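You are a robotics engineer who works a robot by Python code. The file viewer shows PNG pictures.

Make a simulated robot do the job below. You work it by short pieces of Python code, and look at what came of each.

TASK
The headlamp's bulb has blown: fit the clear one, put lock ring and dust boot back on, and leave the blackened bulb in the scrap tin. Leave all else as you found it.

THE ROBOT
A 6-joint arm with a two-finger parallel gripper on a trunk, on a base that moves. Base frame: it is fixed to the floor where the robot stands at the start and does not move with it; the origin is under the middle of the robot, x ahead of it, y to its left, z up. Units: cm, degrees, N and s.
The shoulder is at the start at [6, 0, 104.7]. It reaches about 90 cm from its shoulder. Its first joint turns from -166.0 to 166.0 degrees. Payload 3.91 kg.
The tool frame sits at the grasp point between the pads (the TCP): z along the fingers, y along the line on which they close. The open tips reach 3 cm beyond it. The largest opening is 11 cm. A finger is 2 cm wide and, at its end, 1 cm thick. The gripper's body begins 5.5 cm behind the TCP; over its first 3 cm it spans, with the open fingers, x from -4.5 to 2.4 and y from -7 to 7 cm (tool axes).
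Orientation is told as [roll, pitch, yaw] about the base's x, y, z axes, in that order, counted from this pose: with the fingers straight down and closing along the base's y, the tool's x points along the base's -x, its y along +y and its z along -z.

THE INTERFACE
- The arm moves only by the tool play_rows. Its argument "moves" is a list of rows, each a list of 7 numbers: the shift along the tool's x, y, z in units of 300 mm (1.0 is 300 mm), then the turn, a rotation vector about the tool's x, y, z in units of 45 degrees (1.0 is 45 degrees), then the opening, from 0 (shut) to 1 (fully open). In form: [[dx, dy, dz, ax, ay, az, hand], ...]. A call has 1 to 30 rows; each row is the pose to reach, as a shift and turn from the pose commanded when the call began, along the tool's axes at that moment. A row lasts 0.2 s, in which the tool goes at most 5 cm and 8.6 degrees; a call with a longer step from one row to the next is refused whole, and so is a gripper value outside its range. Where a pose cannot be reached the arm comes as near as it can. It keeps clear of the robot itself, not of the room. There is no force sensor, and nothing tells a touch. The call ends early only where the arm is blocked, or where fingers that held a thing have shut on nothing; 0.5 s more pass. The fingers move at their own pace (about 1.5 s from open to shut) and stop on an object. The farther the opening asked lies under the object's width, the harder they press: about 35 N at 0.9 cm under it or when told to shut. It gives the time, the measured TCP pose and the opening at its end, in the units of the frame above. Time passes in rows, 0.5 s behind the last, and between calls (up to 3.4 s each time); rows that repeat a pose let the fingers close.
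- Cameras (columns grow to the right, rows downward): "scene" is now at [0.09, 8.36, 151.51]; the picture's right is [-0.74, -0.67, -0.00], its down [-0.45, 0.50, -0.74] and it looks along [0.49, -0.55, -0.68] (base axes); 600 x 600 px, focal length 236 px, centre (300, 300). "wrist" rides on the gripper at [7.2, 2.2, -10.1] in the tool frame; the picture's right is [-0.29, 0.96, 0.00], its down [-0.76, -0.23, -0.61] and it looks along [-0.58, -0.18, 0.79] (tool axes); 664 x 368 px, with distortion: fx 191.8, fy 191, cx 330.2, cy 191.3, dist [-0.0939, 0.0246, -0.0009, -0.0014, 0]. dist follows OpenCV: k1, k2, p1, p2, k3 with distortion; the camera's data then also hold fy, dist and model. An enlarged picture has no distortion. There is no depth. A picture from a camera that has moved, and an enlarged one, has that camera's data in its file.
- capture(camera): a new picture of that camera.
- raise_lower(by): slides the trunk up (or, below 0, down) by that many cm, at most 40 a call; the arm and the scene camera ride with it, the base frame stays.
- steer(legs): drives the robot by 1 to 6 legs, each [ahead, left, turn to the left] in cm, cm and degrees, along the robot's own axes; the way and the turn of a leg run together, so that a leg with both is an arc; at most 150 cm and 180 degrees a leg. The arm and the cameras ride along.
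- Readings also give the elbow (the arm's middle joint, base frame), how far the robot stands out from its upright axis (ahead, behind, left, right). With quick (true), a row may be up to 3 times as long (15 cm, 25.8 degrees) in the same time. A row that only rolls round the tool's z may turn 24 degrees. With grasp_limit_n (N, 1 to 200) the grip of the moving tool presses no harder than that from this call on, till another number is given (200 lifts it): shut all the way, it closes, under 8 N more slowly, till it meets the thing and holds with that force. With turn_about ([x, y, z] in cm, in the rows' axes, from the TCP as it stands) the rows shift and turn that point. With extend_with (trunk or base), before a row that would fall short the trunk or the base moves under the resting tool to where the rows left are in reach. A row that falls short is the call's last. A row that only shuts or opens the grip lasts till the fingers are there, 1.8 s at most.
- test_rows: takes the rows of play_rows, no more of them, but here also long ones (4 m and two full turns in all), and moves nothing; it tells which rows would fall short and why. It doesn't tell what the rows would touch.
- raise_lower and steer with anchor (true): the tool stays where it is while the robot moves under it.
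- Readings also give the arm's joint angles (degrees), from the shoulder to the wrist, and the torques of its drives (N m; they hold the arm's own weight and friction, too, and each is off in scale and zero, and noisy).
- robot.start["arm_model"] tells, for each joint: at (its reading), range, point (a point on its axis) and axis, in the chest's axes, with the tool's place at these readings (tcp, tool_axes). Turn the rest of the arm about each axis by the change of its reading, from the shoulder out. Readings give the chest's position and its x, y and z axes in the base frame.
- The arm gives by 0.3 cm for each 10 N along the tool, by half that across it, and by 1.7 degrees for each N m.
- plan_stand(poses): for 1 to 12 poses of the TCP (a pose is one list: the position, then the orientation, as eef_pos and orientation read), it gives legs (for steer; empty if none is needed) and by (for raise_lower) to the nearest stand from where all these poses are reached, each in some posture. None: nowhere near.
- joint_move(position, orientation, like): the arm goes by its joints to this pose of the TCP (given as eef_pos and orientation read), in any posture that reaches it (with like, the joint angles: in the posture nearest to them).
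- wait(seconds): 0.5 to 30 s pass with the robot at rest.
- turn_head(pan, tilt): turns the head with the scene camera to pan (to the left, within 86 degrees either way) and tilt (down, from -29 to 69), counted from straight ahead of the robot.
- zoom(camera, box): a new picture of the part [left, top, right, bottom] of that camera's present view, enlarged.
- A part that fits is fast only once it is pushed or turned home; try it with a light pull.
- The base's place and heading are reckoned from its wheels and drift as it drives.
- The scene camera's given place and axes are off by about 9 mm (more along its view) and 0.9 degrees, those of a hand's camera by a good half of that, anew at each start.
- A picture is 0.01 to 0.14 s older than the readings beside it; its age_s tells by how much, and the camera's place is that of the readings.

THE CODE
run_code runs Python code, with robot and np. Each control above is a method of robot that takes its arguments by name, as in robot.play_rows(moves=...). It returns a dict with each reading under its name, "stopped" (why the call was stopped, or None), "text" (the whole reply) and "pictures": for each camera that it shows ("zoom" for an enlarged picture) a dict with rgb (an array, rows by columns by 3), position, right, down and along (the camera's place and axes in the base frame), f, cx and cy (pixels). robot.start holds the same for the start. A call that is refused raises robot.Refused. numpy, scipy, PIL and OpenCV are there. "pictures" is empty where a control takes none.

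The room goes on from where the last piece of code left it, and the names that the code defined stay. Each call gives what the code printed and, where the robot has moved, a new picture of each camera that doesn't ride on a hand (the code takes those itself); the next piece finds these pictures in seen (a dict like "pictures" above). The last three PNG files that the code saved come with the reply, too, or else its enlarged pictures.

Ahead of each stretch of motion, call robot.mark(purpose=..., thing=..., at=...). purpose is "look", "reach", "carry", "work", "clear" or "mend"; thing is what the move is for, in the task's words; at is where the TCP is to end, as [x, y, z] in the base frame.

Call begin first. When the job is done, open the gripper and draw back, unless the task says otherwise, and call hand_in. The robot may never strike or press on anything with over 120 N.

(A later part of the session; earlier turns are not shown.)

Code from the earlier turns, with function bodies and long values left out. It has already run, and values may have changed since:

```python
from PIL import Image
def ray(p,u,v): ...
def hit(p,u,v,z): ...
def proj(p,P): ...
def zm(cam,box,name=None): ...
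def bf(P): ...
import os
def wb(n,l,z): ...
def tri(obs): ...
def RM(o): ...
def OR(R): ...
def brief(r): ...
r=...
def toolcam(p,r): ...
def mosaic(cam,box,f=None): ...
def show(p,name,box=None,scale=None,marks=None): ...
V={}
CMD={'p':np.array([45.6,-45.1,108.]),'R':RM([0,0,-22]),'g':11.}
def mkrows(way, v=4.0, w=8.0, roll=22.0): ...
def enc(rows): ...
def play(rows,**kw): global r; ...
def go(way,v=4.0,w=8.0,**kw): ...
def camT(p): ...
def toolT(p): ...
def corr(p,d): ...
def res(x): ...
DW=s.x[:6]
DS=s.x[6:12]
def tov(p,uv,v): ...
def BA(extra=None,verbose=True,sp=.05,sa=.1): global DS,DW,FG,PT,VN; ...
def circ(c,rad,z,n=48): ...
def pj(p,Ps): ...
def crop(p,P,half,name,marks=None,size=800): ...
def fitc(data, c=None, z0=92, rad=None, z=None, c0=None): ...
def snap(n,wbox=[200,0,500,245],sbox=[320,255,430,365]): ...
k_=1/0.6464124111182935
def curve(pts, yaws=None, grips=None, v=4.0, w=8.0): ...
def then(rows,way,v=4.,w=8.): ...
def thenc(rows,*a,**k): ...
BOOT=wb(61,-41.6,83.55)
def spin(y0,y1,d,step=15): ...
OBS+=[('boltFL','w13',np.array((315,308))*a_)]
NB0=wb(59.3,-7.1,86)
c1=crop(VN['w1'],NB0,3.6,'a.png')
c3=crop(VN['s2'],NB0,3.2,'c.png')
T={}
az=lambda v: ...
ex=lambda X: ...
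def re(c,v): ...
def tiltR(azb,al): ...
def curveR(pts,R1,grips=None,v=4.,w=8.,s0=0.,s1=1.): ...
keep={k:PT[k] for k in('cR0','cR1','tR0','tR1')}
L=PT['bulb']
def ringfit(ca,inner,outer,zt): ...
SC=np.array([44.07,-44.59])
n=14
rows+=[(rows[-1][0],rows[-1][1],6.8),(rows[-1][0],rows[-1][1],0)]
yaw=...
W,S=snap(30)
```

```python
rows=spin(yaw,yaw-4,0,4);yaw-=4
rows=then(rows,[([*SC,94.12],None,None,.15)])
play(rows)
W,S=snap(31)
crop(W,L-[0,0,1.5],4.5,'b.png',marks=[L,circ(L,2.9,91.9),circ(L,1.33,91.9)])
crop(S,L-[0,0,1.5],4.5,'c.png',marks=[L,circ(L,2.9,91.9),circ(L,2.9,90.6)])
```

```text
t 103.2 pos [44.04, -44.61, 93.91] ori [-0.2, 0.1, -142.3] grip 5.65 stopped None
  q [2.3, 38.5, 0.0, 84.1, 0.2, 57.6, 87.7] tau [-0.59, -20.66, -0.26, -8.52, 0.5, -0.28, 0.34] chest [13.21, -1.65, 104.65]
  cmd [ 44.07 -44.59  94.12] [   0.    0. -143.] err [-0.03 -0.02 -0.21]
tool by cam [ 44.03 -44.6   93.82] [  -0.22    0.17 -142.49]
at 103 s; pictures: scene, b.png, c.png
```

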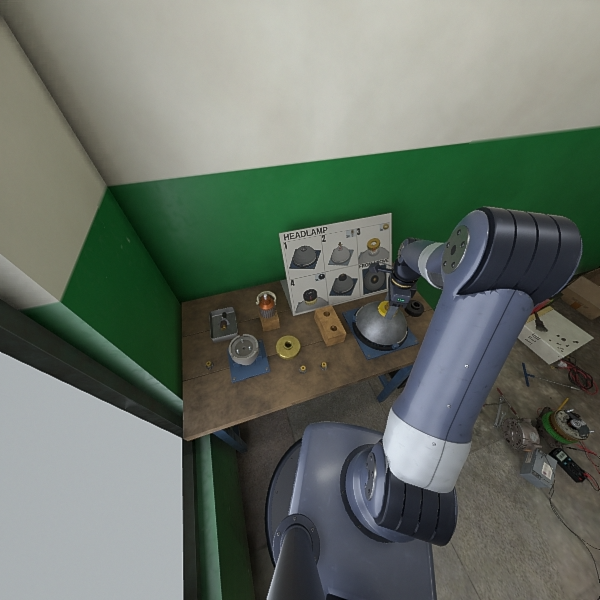

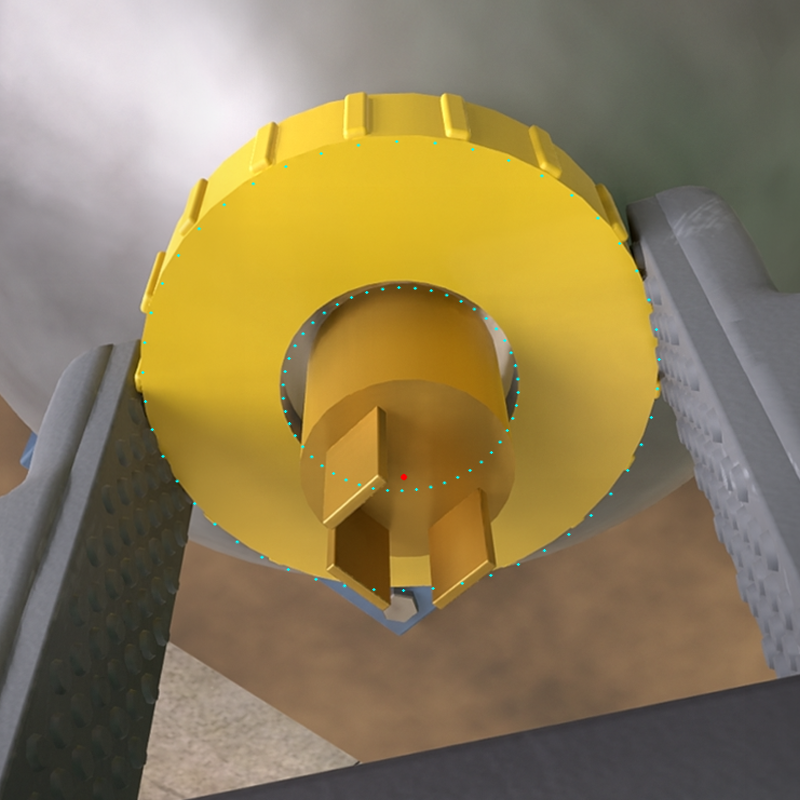

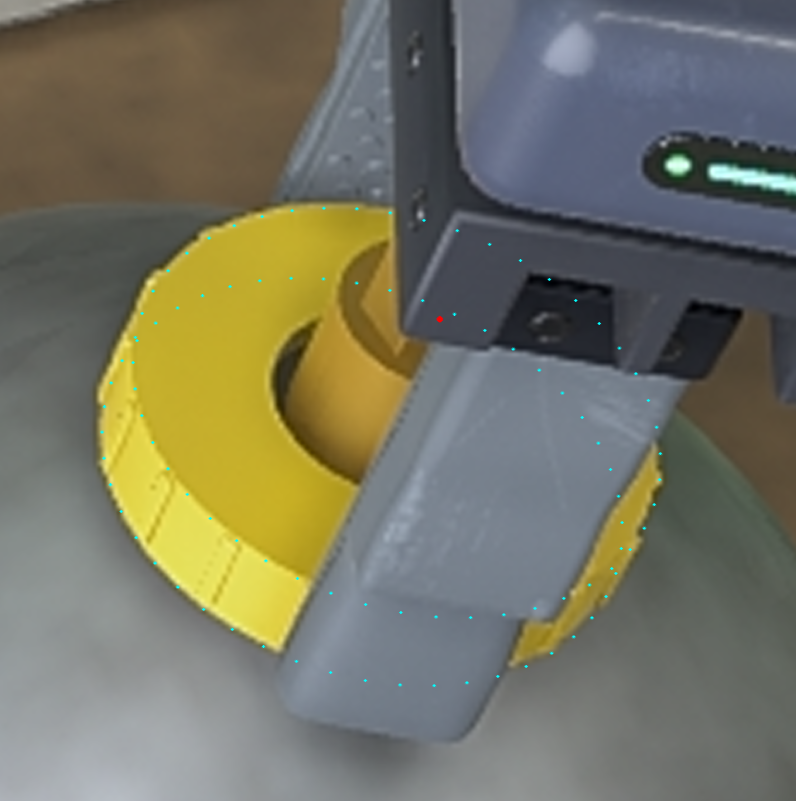

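```python
robot.mark(purpose='clear',thing='lock ring',at=[*SC.tolist(),98.7])
go([(None,None,7.0),([*SC,98.7],None,7.6,2.4)])
robot.mark(purpose='reach',thing='dust boot',at=BOOT.round(2).tolist())
play(curve([wb(59.5,-35,98.5),wb(61,-41.6,93),wb(61,-41.6,87)],(-143,-140),grips=[8,8.2,8.2],v=3.5))
W,S=snap(32,[200,0,500,245],[340,265,450,375])
ca=crop(W,[*BOOT[:2],82],4.5,'a.png')
crop(S,L-[0,0,1.5],4.2,'b.png');crop(corr(V['s5'],DS),L-[0,0,1.5],4.2,'c.png')
```

```text
t 104.8 pos [44.08, -44.67, 98.83] ori [-0.3, 0.1, -142.9] grip 7.54 stopped None
  q [2.3, 34.4, 0.0, 81.0, 0.1, 64.9, 88.3] tau [-0.54, -15.89, -0.37, -6.64, 0.03, 0.0, -0.01] chest [13.22, -1.63, 104.66]
  cmd [ 44.07 -44.59  98.7 ] [   0.    0. -143.] err [ 0.01 -0.08  0.13]
t 106.9 pos [40.7, -61.78, 86.9] ori [0.1, -0.1, -140.1] grip 8.03 stopped None
  q [14.4, 62.3, 0.0, 52.3, 0.1, 65.3, 73.4] tau [-0.42, -23.34, -0.26, -6.29, 0.08, -0.12, 0.02] chest [13.21, -1.69, 104.67]
  cmd [ 40.7  -61.61  87.  ] [   0.    0. -140.] err [ 0.   -0.17 -0.1 ]
tool by cam [ 40.55 -61.69  86.85] [ 2.0000e-02  2.0000e-02 -1.4011e+02]
at 107 s; pictures: scene, a.png, b.png, c.png
```

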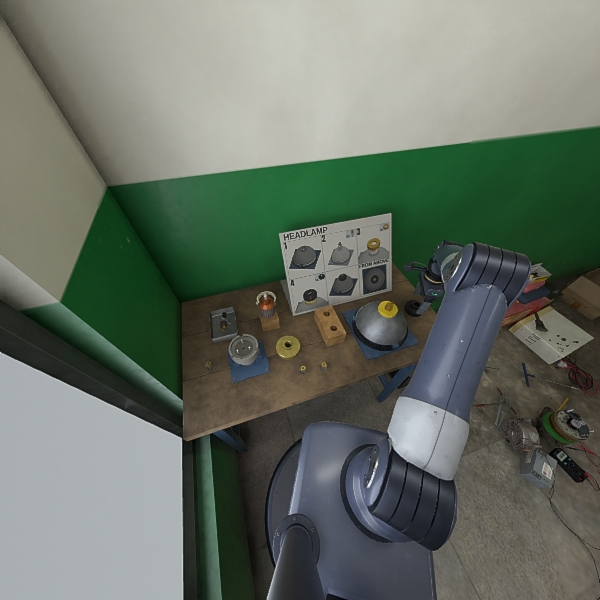

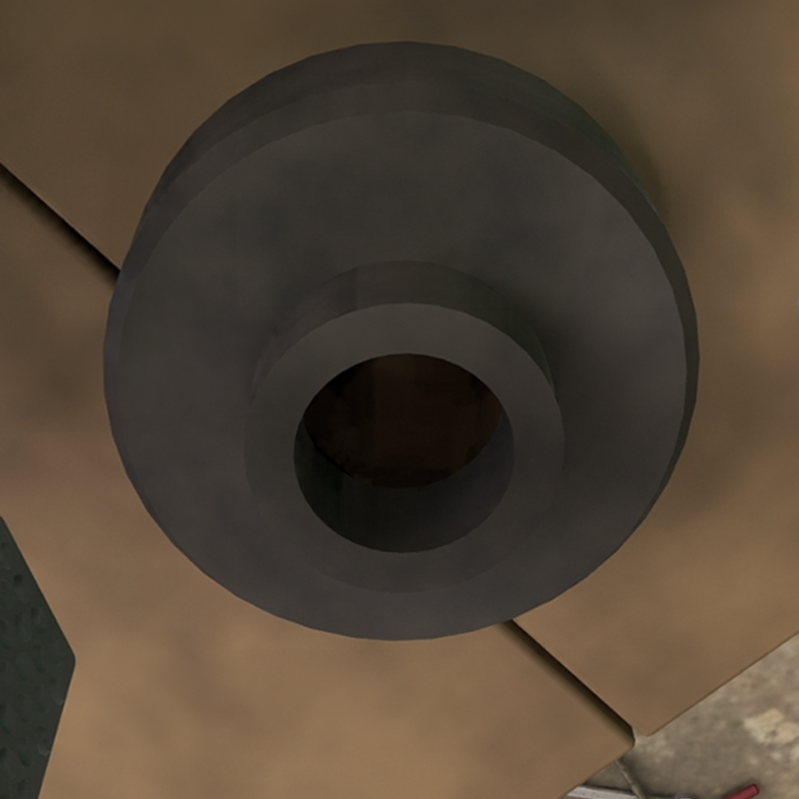

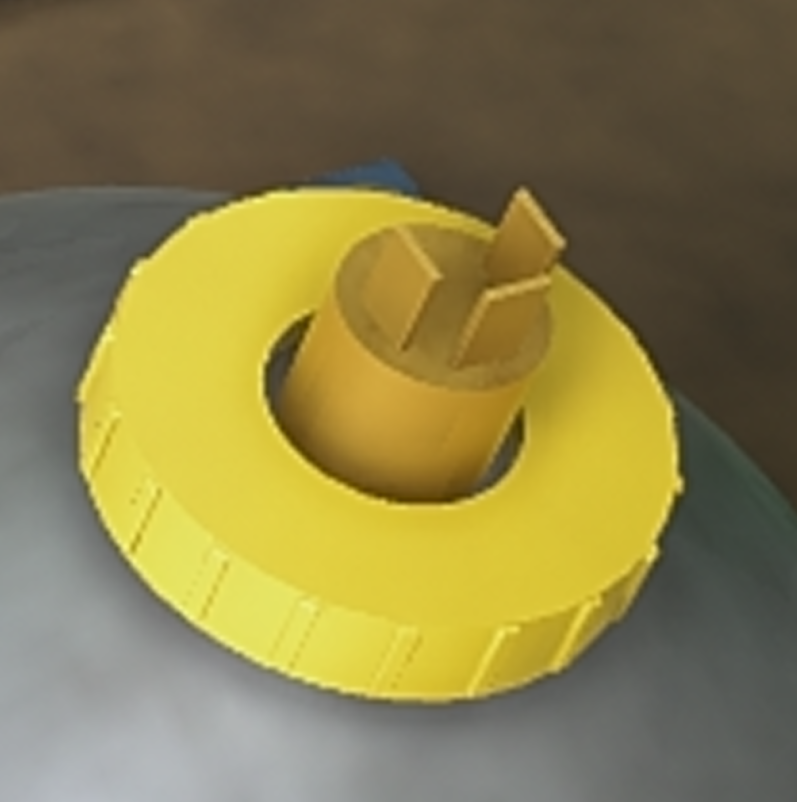

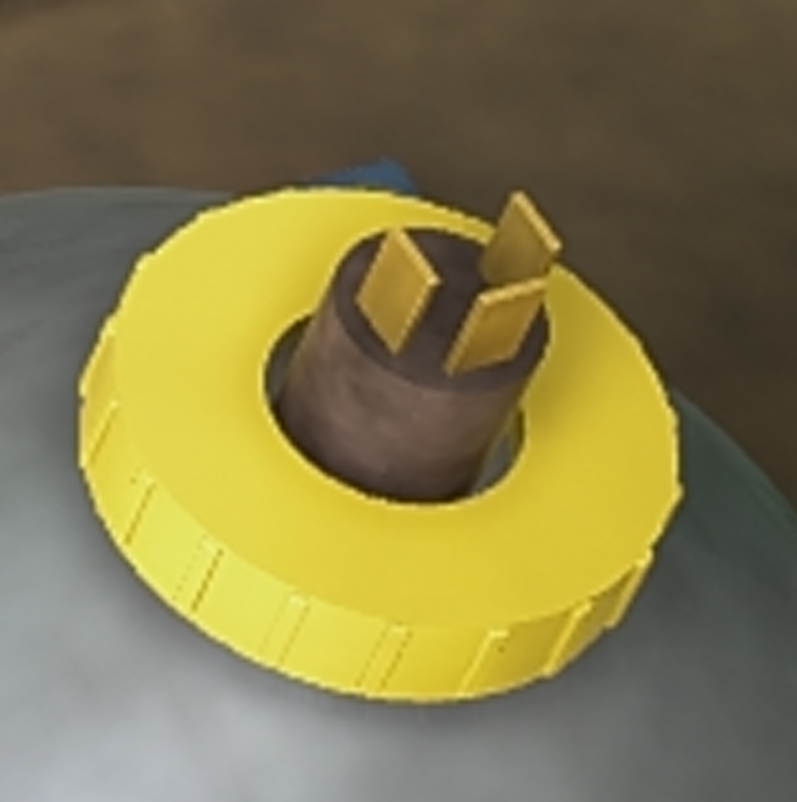

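```python
c=fitc([(ca,[(294,457),(514,452),(405,353),(404,553),(325,385),(484,520)])],z=83.25,c0=BOOT[:2])
c2_=fitc([(ca,[(120,375),(686,380),(410,112),(398,641),(215,577),(595,570)])],z=82.1,c0=BOOT[:2])
R_,t_=W['tool'];d=(c[:2]+c2_[:2])/2-(t_+R_[:,2]*2)[:2];print(d)
BC=CMD['p'][:2]+d
go([([*BC,84.8],None,7.9,2.3),([*BC,83.55],None,7.7,1.3),(None,None,0)])
robot.mark(purpose='carry',thing='dust boot',at=[44.08,-44.55,93.8])
rows=mkrows([([*BC,85.3],None,None,1.8)])
rows=thenc(rows,[[*BC,93],wb(59.5,-35,99.4),[44.08,-44.55,99.2]],(-140,-85),v=3.2)
play(rows)
W,S=snap(33,[200,0,500,245])
ca=crop(W,L+[0,0,2.5],5,'a.png',size=1000);cb=crop(S,L+[0,0,1],5.5,'b.png');print(show(W,'c.png'))
```

```text
c [ 40.63  -61.652] z 83.25 r 1.164 rms 0.003
c [ 40.646 -61.665] z 82.1 r 3.162 rms 0.006
[0.0846228  0.03659508]
t 108.5 pos [40.59, -61.64, 83.54] ori [-0.1, 0.0, -140.1] grip 6.67 stopped None
  q [14.3, 65.6, 0.0, 52.2, 0.0, 62.3, 73.5] tau [-0.15, -23.38, -0.38, -6.52, 0.06, -0.03, -0.04] chest [13.21, -1.69, 104.66]
  cmd [ 40.78 -61.57  83.55] [   0.    0. -140.] err [-0.19 -0.07 -0.01]
t 111.1 pos [44.02, -44.56, 99.28] ori [0.1, -0.2, -85.2] grip 6.67 stopped None
  q [2.2, 33.6, 0.0, 81.3, 0.0, 65.0, 30.7] tau [0.09, -15.74, -0.38, -6.82, 0.08, 0.01, 0.0] chest [13.21, -1.64, 104.66]
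  cmd [ 44.08 -44.55  99.2 ] [  0.   0. -85.] err [-0.06 -0.01  0.08]
tool by cam [ 43.95 -44.56  99.2 ] [  0.14  -0.13 -85.32]
([0, 0, 1935, 1547], 0.6464124111182935)
at 111 s; pictures: scene, a.png, b.png, c.png
```

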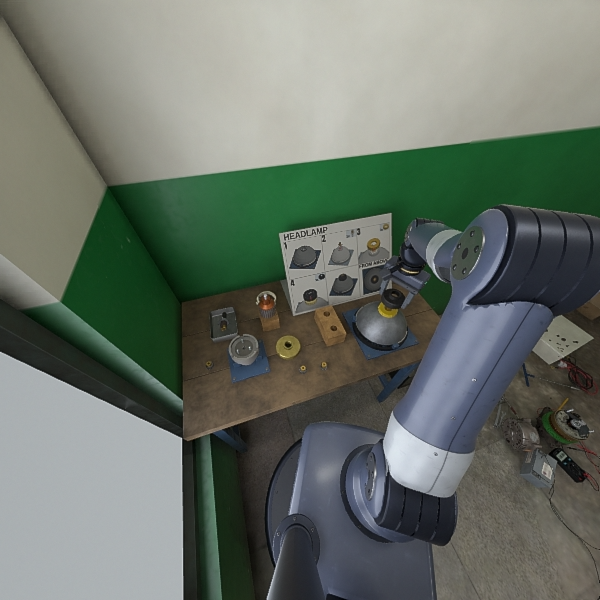

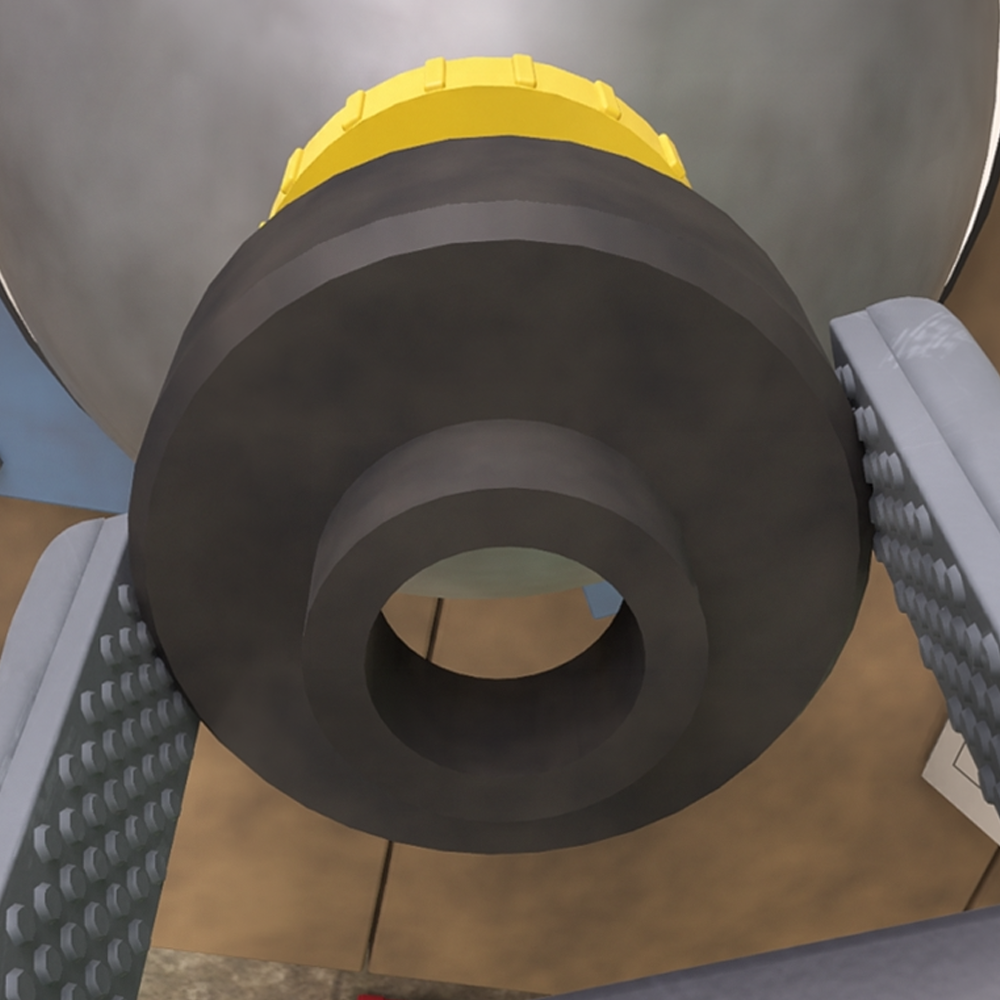

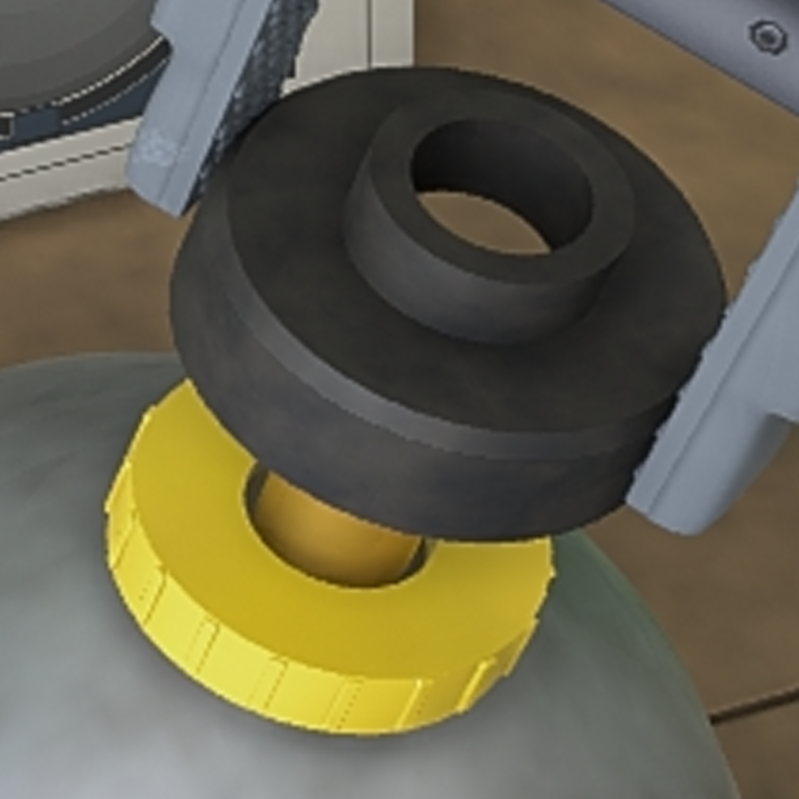

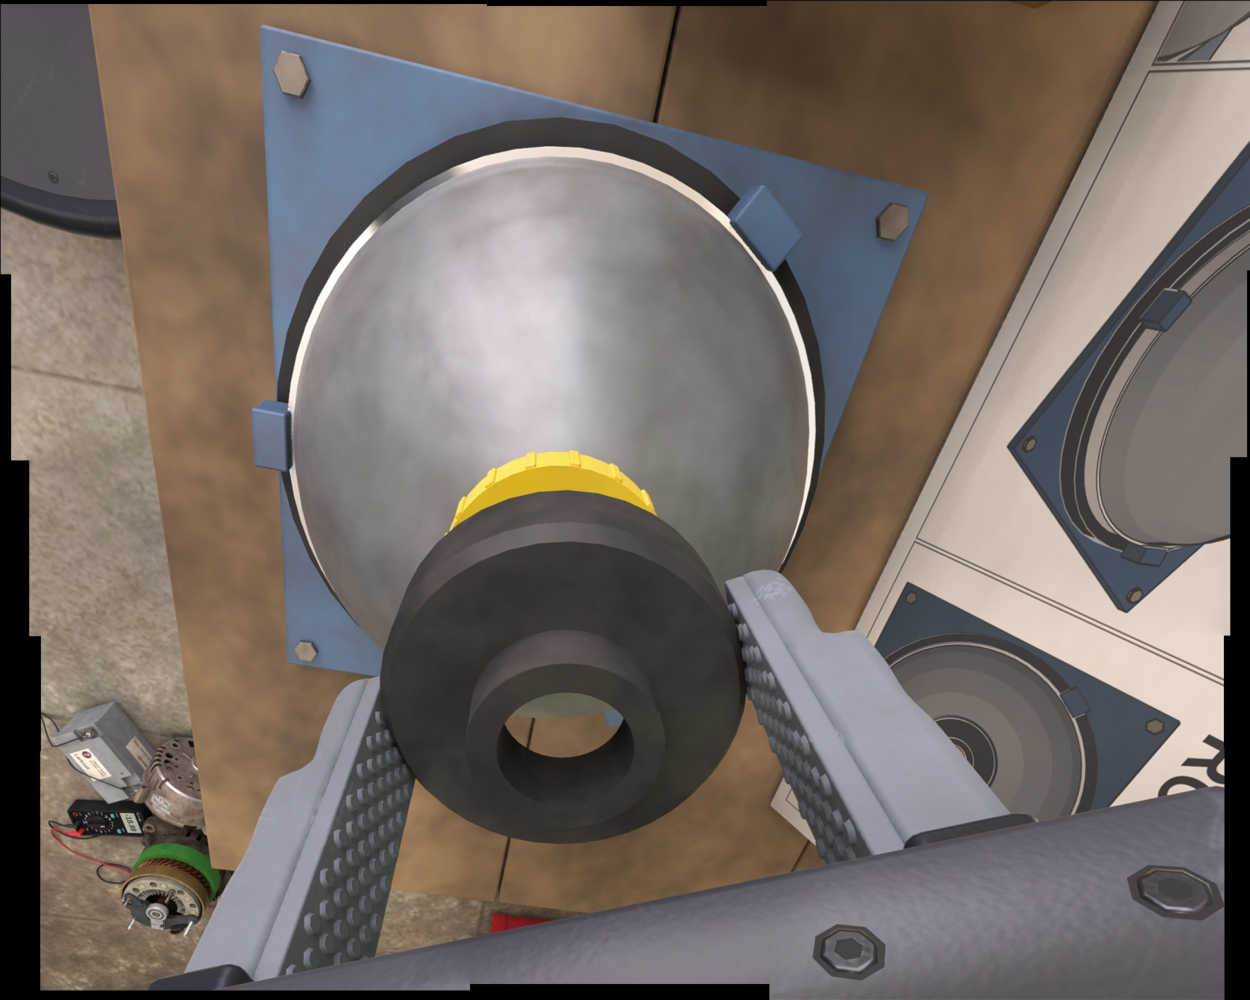

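```python
for k,uv in {'boltFL':(291.5,74),'boltFR':(305,651),'boltBL':(893,221.5),'plBL':(928,192),'plFL':(261,25),'cardBR':(771,805)}.items(): OBS.append((k,'w33',np.array(uv)*k_))
BA(extra=ex,sp=.07,sa=.09,verbose=False);PT.update(keep);L=PT['bulb'];Rt_,tt_=VN['w33']['tool'];print(L,tt_,OR(Rt_));print('w3',VN['w3']['tool'][1],'w4',VN['w4']['tool'][1])
ca=re(ca,'w33')
s_=fitc([(ca,[(490,85),(390,105),(580,104),(320,152),(640,141)])],z=91.9,rad=2.9)
zt=tt_[2]-.22
a=fitc([(ca,[(365,662),(645,657),(505,547),(505,775),(405,582),(605,740)])],z=zt)
b=fitc([(ca,[(149,535),(856,520),(510,239),(500,854),(250,767),(750,770),(260,327),(750,325)])],z=zt-1.17)
fitc([(ca,[(149,535),(856,520),(510,239),(500,854),(250,767),(750,770),(260,327),(750,325)])],rad=3.17,z0=98)
print('ref');fitc([(VN['w3'],[np.array(u)*k_ for u in[(495,744),(633,741),(564,687)]])],z=VN['w3']['tool'][1][2]-.22,rad=1.165)
fitc([(VN['w4'],[np.array(u)*k_ for u in[(495,744),(633,741),(564,687),(563,799)]])],z=VN['w4']['tool'][1][2]-.22)
```

```text
cost 60.9 227 DW [-0.42  0.18  0.74  0.15  0.39  0.02] [0.03 0.04 0.08 0.07 0.09 0.1 ] DS [-0.23 -0.51 -1.67 -0.62  0.56 -0.48] fing [0.96 3.   0.19]
bad [('bkBFR', 'w6', array([ 1.9, -3.2]))]
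[ 43.99167325 -44.6070845   93.50338755] [ 43.95319821 -44.60080326  99.27357502] [  0.12600224  -0.1140606  -85.26412955]
w3 [ 43.89988652 -44.6987627   93.83420942] w4 [ 44.01014362 -44.60428733  99.52541067]
c [ 43.915 -44.641] z 91.9 r 2.9 rms 0.004
c [ 43.96 -44.6 ] z 99.05 r 1.165 rms 0.004
c [ 43.981 -44.614] z 97.88 r 3.172 rms 0.018
c [ 43.981 -44.609] z 97.89 r 3.17 rms 0.018
ref
c [ 43.903 -44.604] z 93.61 r 1.165 rms 0.001
c [ 44.019 -44.484] z 99.31 r 1.151 rms 0.008
at 111 s; pictures: none, as the robot has not moved
```

```python
DC=np.array([44.11,-44.58])
go([([*DC,95.8],None,None,1.15),([*DC,94.3],None,None,.3)])
W,S=snap(34)
crop(W,L-[0,0,1],4.5,'b.png');crop(S,L-[0,0,1.5],4.5,'c.png')
```

```text
t 112.9 pos [44.25, -44.39, 95.33] ori [-0.2, -0.6, -85.3] grip 6.67 stopped None
  q [1.9, 37.2, 0.0, 83.6, -0.5, 58.8, 31.4] tau [-0.38, -5.11, -0.4, -0.29, 0.2, -0.46, -0.03] chest [13.13, -1.39, 104.67]
  cmd [ 44.11 -44.58  94.3 ] [  0.   0. -85.] err [0.14 0.19 1.03]
tool by cam [ 44.14 -44.47  95.19] [ -0.22  -0.55 -85.12]
at 113 s; pictures: scene, b.png, c.png
```

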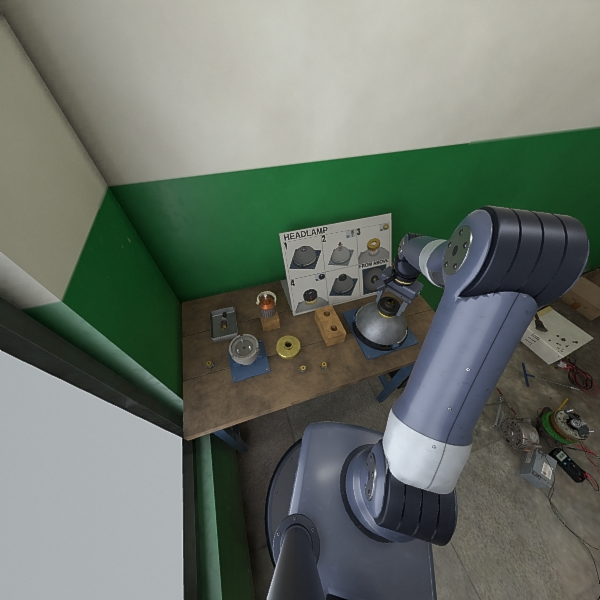

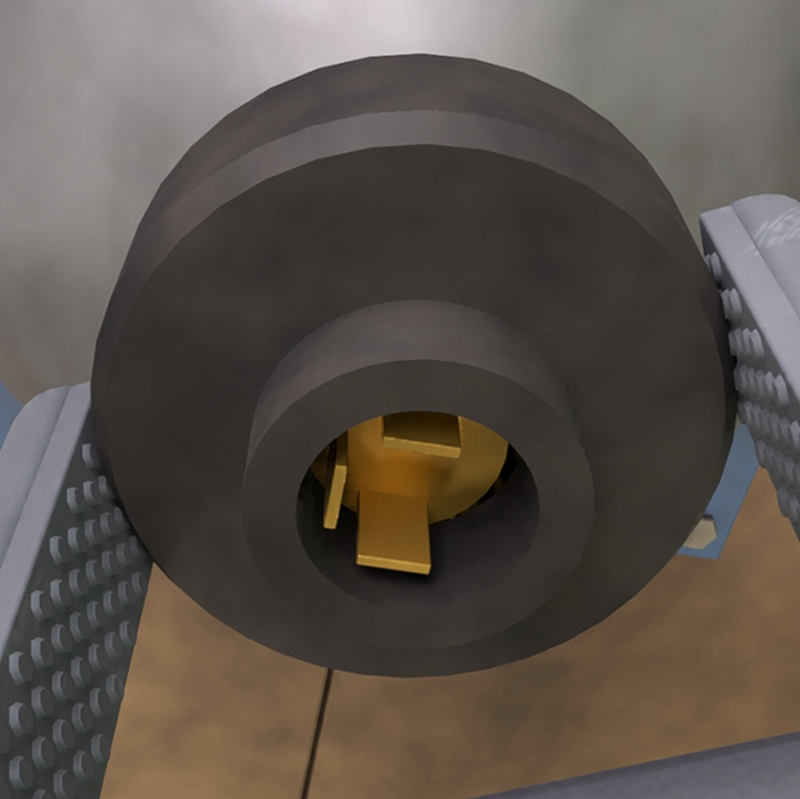

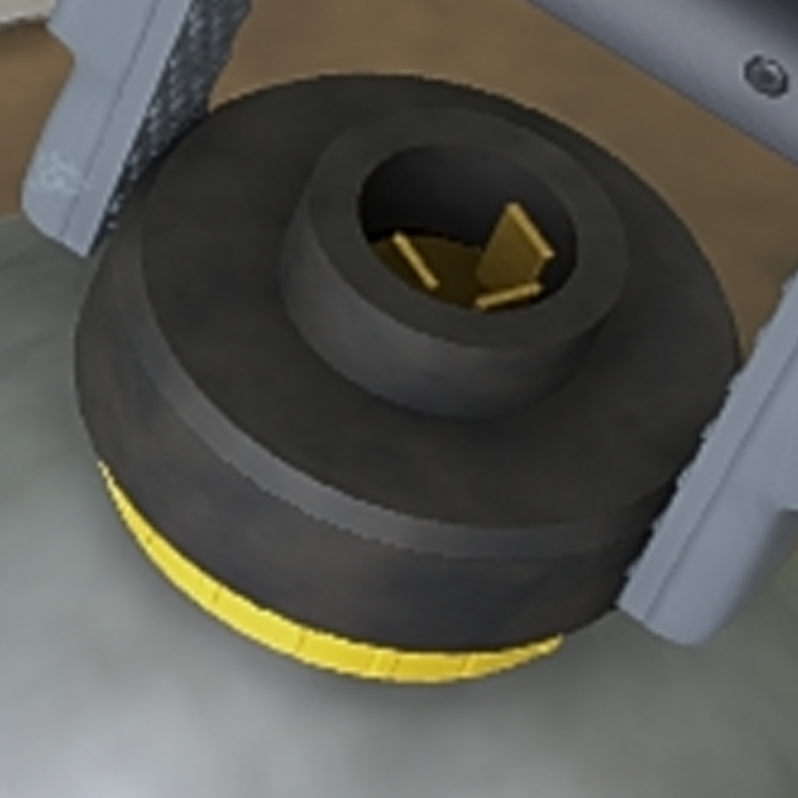

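```python
W34=W;S34=S
ca=crop(W,L+[0,0,1],1.9,'x.png',size=1000);os.remove('x.png')
Image.fromarray((255*(ca['rgb']/255.)**.55).astype(np.uint8)).save('a.png')
print(show(W,'c.png'))
cr=crop(corr(V['w25'],DW),L+[0,0,.5],1.9,'b.png',size=1000)
```

```text
([0, 0, 1935, 1547], 0.6464124111182935)
at 113 s; pictures: a.png, c.png, b.png
```

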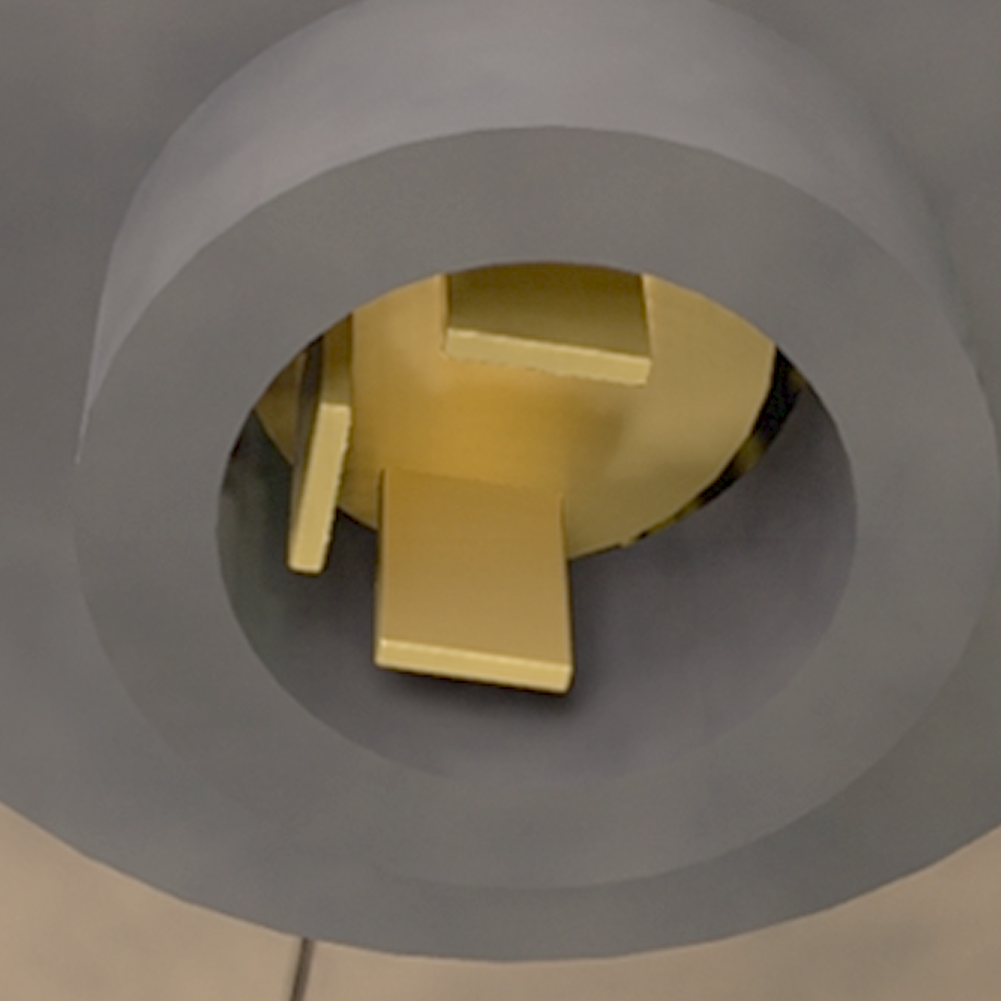

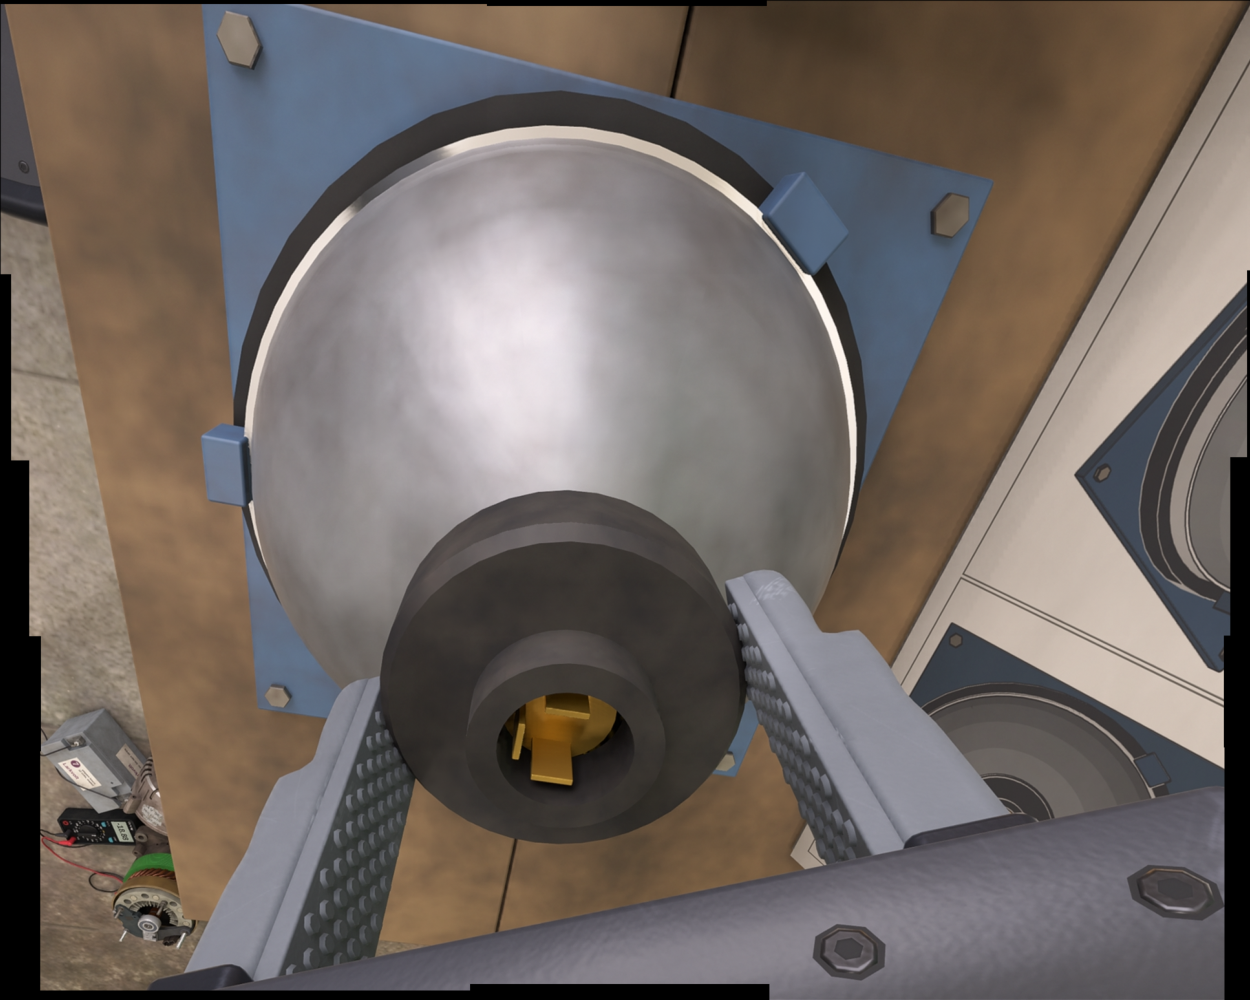

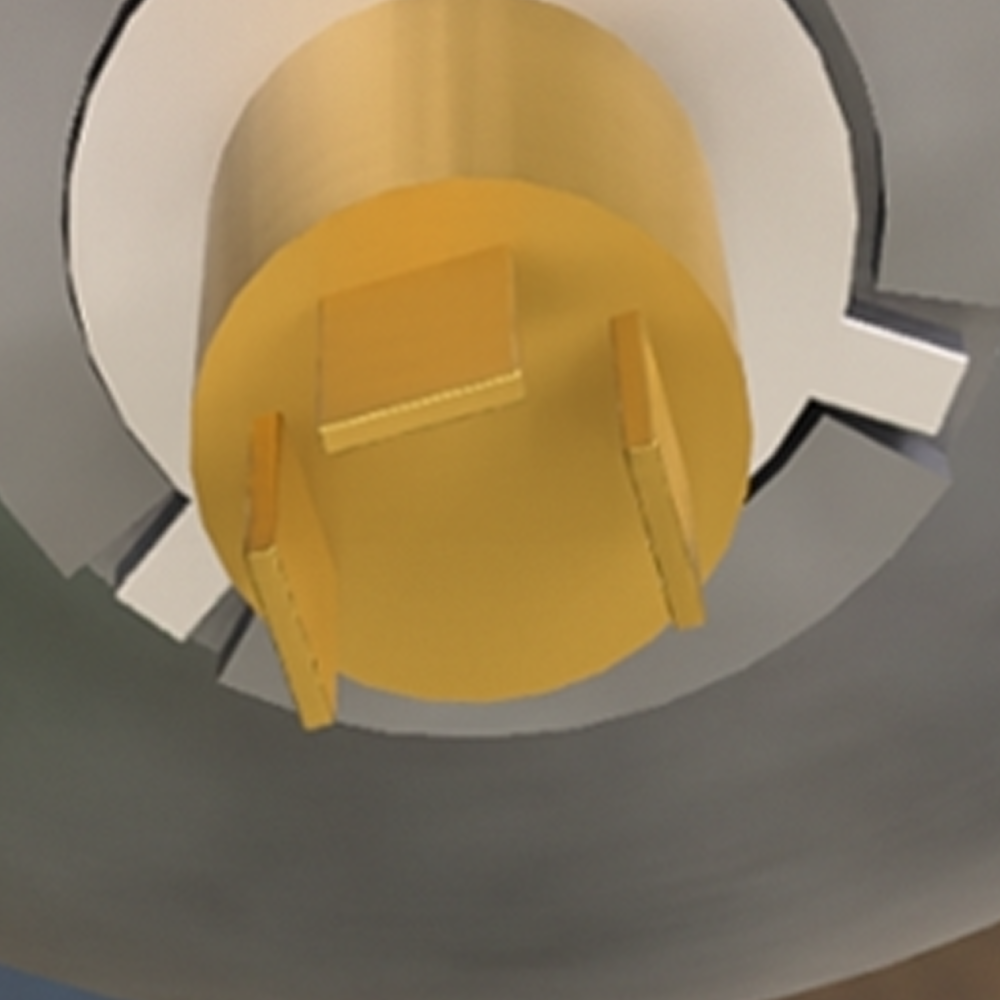

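```python
for k,uv in {'boltFL':(238,39),'boltFR':(277.5,696),'boltBL':(951,215),'plBL':(994,181),'cardBR':(791,856)}.items(): OBS.append((k,'w34',np.array(uv)*k_))
BA(extra=ex,sp=.07,sa=.09,verbose=False);PT.update(keep);L=PT['bulb'];Rt_,tt_=VN['w34']['tool'];print(L,tt_,OR(Rt_))
ca=re(ca,'w34')
# blade height from the reference view
c0_=fitc([(cr,[(192,440),(751,440),(480,179),(470,703),(270,255),(670,250)])],z=93.5)
for z in(94.4,94.5,94.6): print(z,((hit(cr,290,637,z)+hit(cr,665,536,z))/2-c0_[:3]).round(3),np.linalg.norm(hit(cr,290,637,z)-hit(cr,665,536,z)).round(3),((hit(ca,548,357,z)+hit(ca,474,666,z))/2).round(3),np.linalg.norm(hit(ca,548,357,z)-hit(ca,474,666,z)).round(3))
a=fitc([(ca,[(217,525),(859,515),(545,262),(530,782),(320,337),(775,345),(760,712)])],z=tt_[2]-.22)
print('hole bottom',a[:2]+Rt_[:2,2]*1.55,'skirt',a[:2]+Rt_[:2,2]*3.25)
```

```text
cost 65.4 237 DW [-0.41  0.18  0.75  0.15  0.37  0.03] [0.03 0.04 0.08 0.07 0.09 0.1 ] DS [-0.24 -0.47 -1.69 -0.6   0.56 -0.48] fing [0.95 3.   0.18]
bad [('bkBFR', 'w6', array([ 1.9, -3.2]))]
[ 43.99342474 -44.60140993  93.48275083] [ 44.13124603 -44.55310281  95.27740819] [ -0.24658484  -0.56770116 -85.25038358]
c [ 43.948 -44.698] z 93.5 r 1.096 rms 0.005
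94.4 [ 0.11  -0.082  0.9  ] 1.46 [ 43.978 -44.903  94.4  ] 1.49
94.5 [ 0.07  -0.052  1.   ] 1.45 [ 43.99  -44.833  94.5  ] 1.476
94.6 [ 0.03  -0.023  1.1  ] 1.44 [ 44.002 -44.763  94.6  ] 1.462
c [ 44.14  -44.562] z 95.06 r 1.17 rms 0.006
hole bottom [ 44.13454039 -44.57790961] skirt [ 44.12864389 -44.59530117]
at 113 s; pictures: none, as the robot has not moved
```

```python
c2=crop(VN['w6'],NB0,3.8,'x.png');os.remove('x.png')
print(tri([(c1,(625,343)),(c3,(443,258))]),tri([(c1,(541,549)),(c3,(431,104))]),T['top'])
DC=DC+[-.09,-.08]
robot.mark(purpose='mend',thing='dust boot',at=[*DC.round(2).tolist(),95.5])
go([([*(DC+[.045,.04]),95.3],None,None),([*DC,95.5],None,None)])
W,S=snap(35)
ca=crop(W,L+[0,0,1],1.9,'x.png',size=1000);os.remove('x.png')
Image.fromarray((255*(ca['rgb']/255.)**.55).astype(np.uint8)).save('a.png')
```

```text
(array([ 51.81250119, -28.60374077,  88.9317688 ]), [0.01, 0.01]) (array([ 52.87715475, -29.564033  ,  88.92965558]), [0.01, 0.01]) [ 52.34223336 -29.07363422  87.734428  ]
t 113.6 pos [44.05, -44.66, 95.57] ori [0.0, -0.1, -85.1] grip 6.67 stopped None
  q [2.3, 36.8, 0.0, 83.4, 0.0, 59.6, 30.6] tau [-0.27, -16.5, -0.29, -6.37, -0.05, 0.0, 0.01] chest [13.21, -1.6, 104.72]
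  cmd [ 44.02 -44.66  95.5 ] [  0.   0. -85.] err [0.03 0.   0.07]
tool by cam [ 44.01 -44.74  95.5 ] [ 7.000e-02 -9.000e-02 -8.524e+01]
at 114 s; pictures: scene, a.png
```

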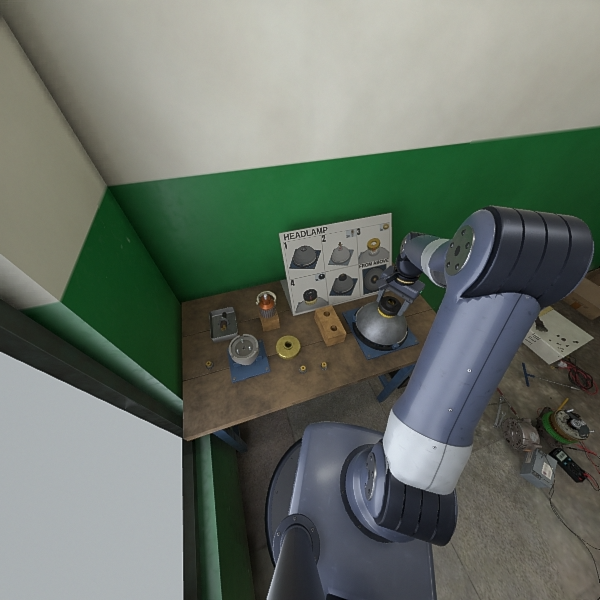

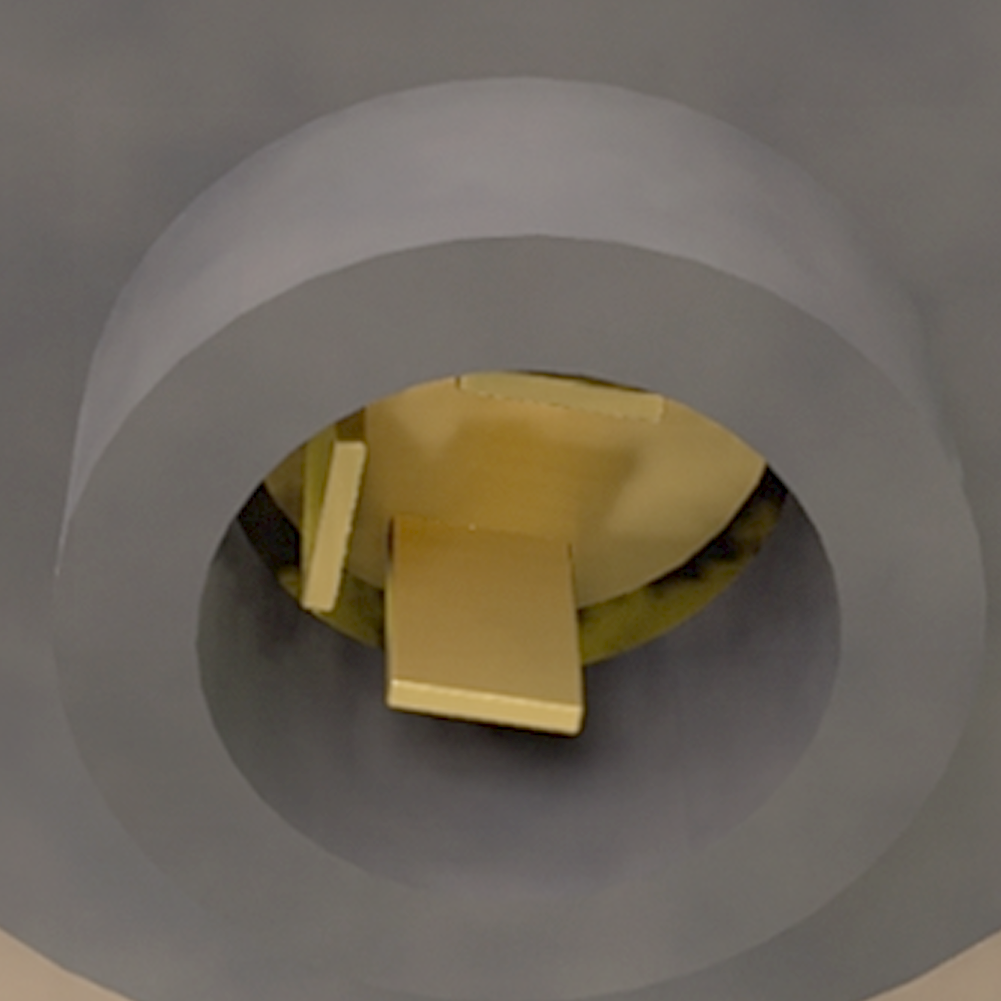

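```python
Rt_,tt_=W['tool']
bm=(hit(ca,560,396,94.69)+hit(ca,485,707,94.69))/2
a=fitc([(ca,[(196,640),(841,630),(525,371),(510,894),(262,480),(767,465),(270,800)])],z=tt_[2]-.22)
b=fitc([(ca,[(264,480),(300,535),(380,590),(590,607),(680,570),(740,510),(765,465)])],z=93.49,rad=1.096)
d=(bm[:2]+b[:2])/2-(a[:2]+Rt_[:2,2]*1.55);print(bm,d)
assert np.linalg.norm(d)<.15
DC=DC+.8*d
robot.mark(purpose='work',thing='dust boot',at=[*DC.round(2).tolist(),93.8])
go([([*DC,95.42],None,None),([*DC,94.8],None,None,.21)])
if r['eef_pos'][2]<95.05:
    go([([*DC,93.4],None,None,.3)])
W,S=snap(36)
crop(W,L-[0,0,1],4.5,'b.png');crop(S,L-[0,0,1.5],4.2,'c.png')
```

```text
c [ 44.014 -44.732] z 95.28 r 1.16 rms 0.005
c [ 44.043 -44.753] z 93.49 r 1.096 rms 0.005
[ 44.04236378 -44.73263693  94.69      ] [ 0.02689498 -0.00863794]
t 114.8 pos [44.08, -44.57, 94.84] ori [0.0, -0.1, -85.1] grip 6.67 stopped None
  q [2.2, 37.5, 0.0, 83.8, 0.0, 58.5, 30.7] tau [-0.38, -16.78, -0.33, -6.35, 0.04, -0.09, -0.01] chest [13.21, -1.6, 104.74]
  cmd [ 44.04 -44.67  94.8 ] [  0.   0. -85.] err [0.04 0.1  0.04]
t 116.1 pos [43.92, -44.55, 93.82] ori [-0.1, 0.0, -85.1] grip 6.67 stopped None
  q [2.2, 38.6, 0.0, 84.2, -0.1, 57.3, 30.8] tau [0.31, -12.74, -0.32, -5.22, -0.13, -0.72, -0.09] chest [13.15, -1.52, 104.78]
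  cmd [ 44.04 -44.67  93.4 ] [  0.   0. -85.] err [-0.12  0.12  0.42]
tool by cam [ 43.96 -44.58  93.91] [-1.40e-01  1.00e-02 -8.53e+01]
at 116 s; pictures: scene, b.png, c.png
```

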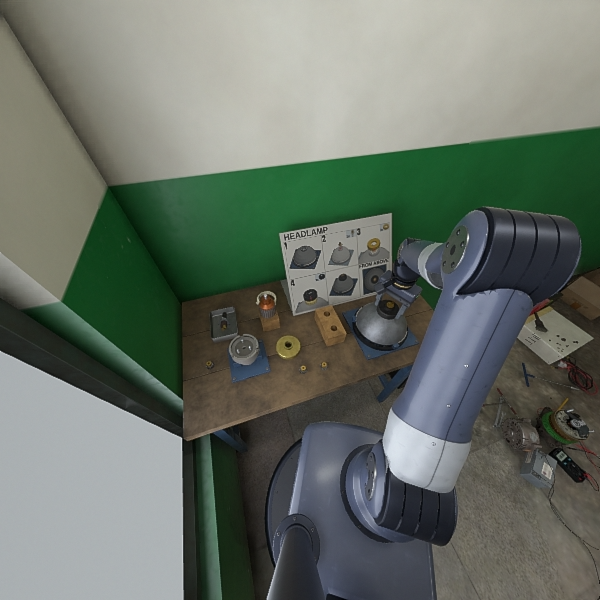

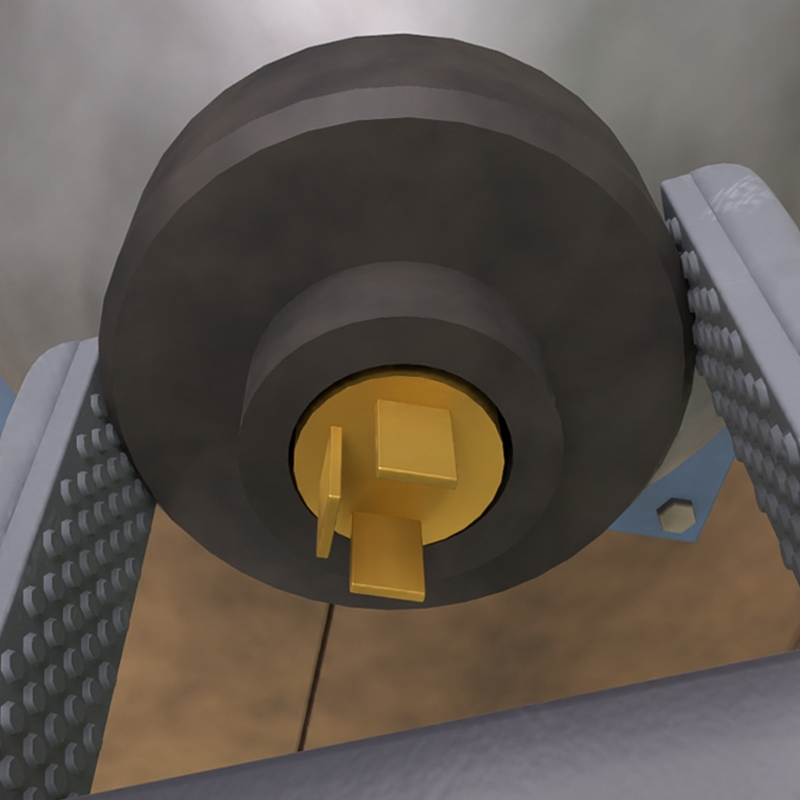

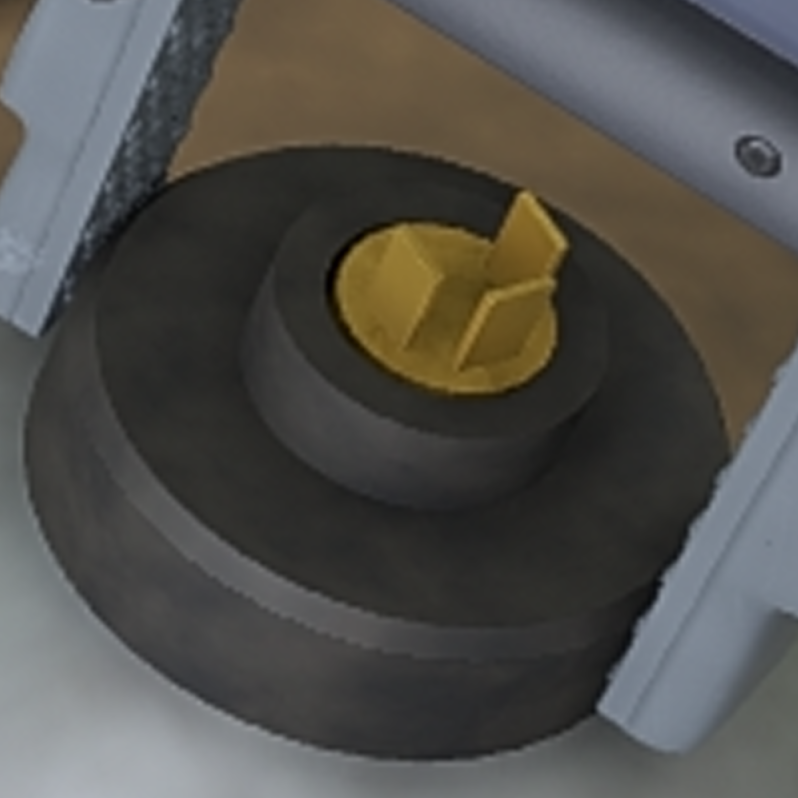

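```python
def neck(n,name):
    im=V['w%d'%n]['rgb'];show(im,name,[700,980,1060,1320],2.5)
go([([*DC,93.0],None,None,.2)])
W,S=snap(37);neck(37,'a.png')
go([([*DC,94.0],None,None,.34)])
W,S=snap(38);neck(38,'b.png');neck(3,'c.png')
```

```text
t 116.7 pos [43.92, -44.55, 93.82] ori [-0.2, 0.0, -85.2] grip 6.67 stopped None
  q [2.2, 38.6, 0.0, 84.1, -0.1, 57.3, 30.8] tau [0.89, -8.23, -0.39, -1.94, -0.49, -0.49, -0.05] chest [13.13, -1.49, 104.79]
  cmd [ 44.04 -44.67  93.  ] [  0.   0. -85.] err [-0.12  0.12  0.82]
tool by cam [ 43.96 -44.57  93.91] [-1.40e-01 -3.00e-02 -8.53e+01]
t 117.5 pos [43.92, -44.55, 93.82] ori [-0.2, 0.1, -85.2] grip 6.67 stopped None
  q [2.1, 38.4, 0.0, 84.3, -0.2, 57.3, 30.8] tau [0.68, -20.68, -0.25, -8.2, -0.42, -0.24, 0.02] chest [13.07, -1.61, 104.65]
  cmd [ 44.04 -44.67  94.  ] [  0.   0. -85.] err [-0.12  0.12 -0.18]
tool by cam [ 43.96 -44.58  93.91] [-1.60e-01 -1.00e-02 -8.53e+01]
at 118 s; pictures: scene, a.png, b.png, c.png
```

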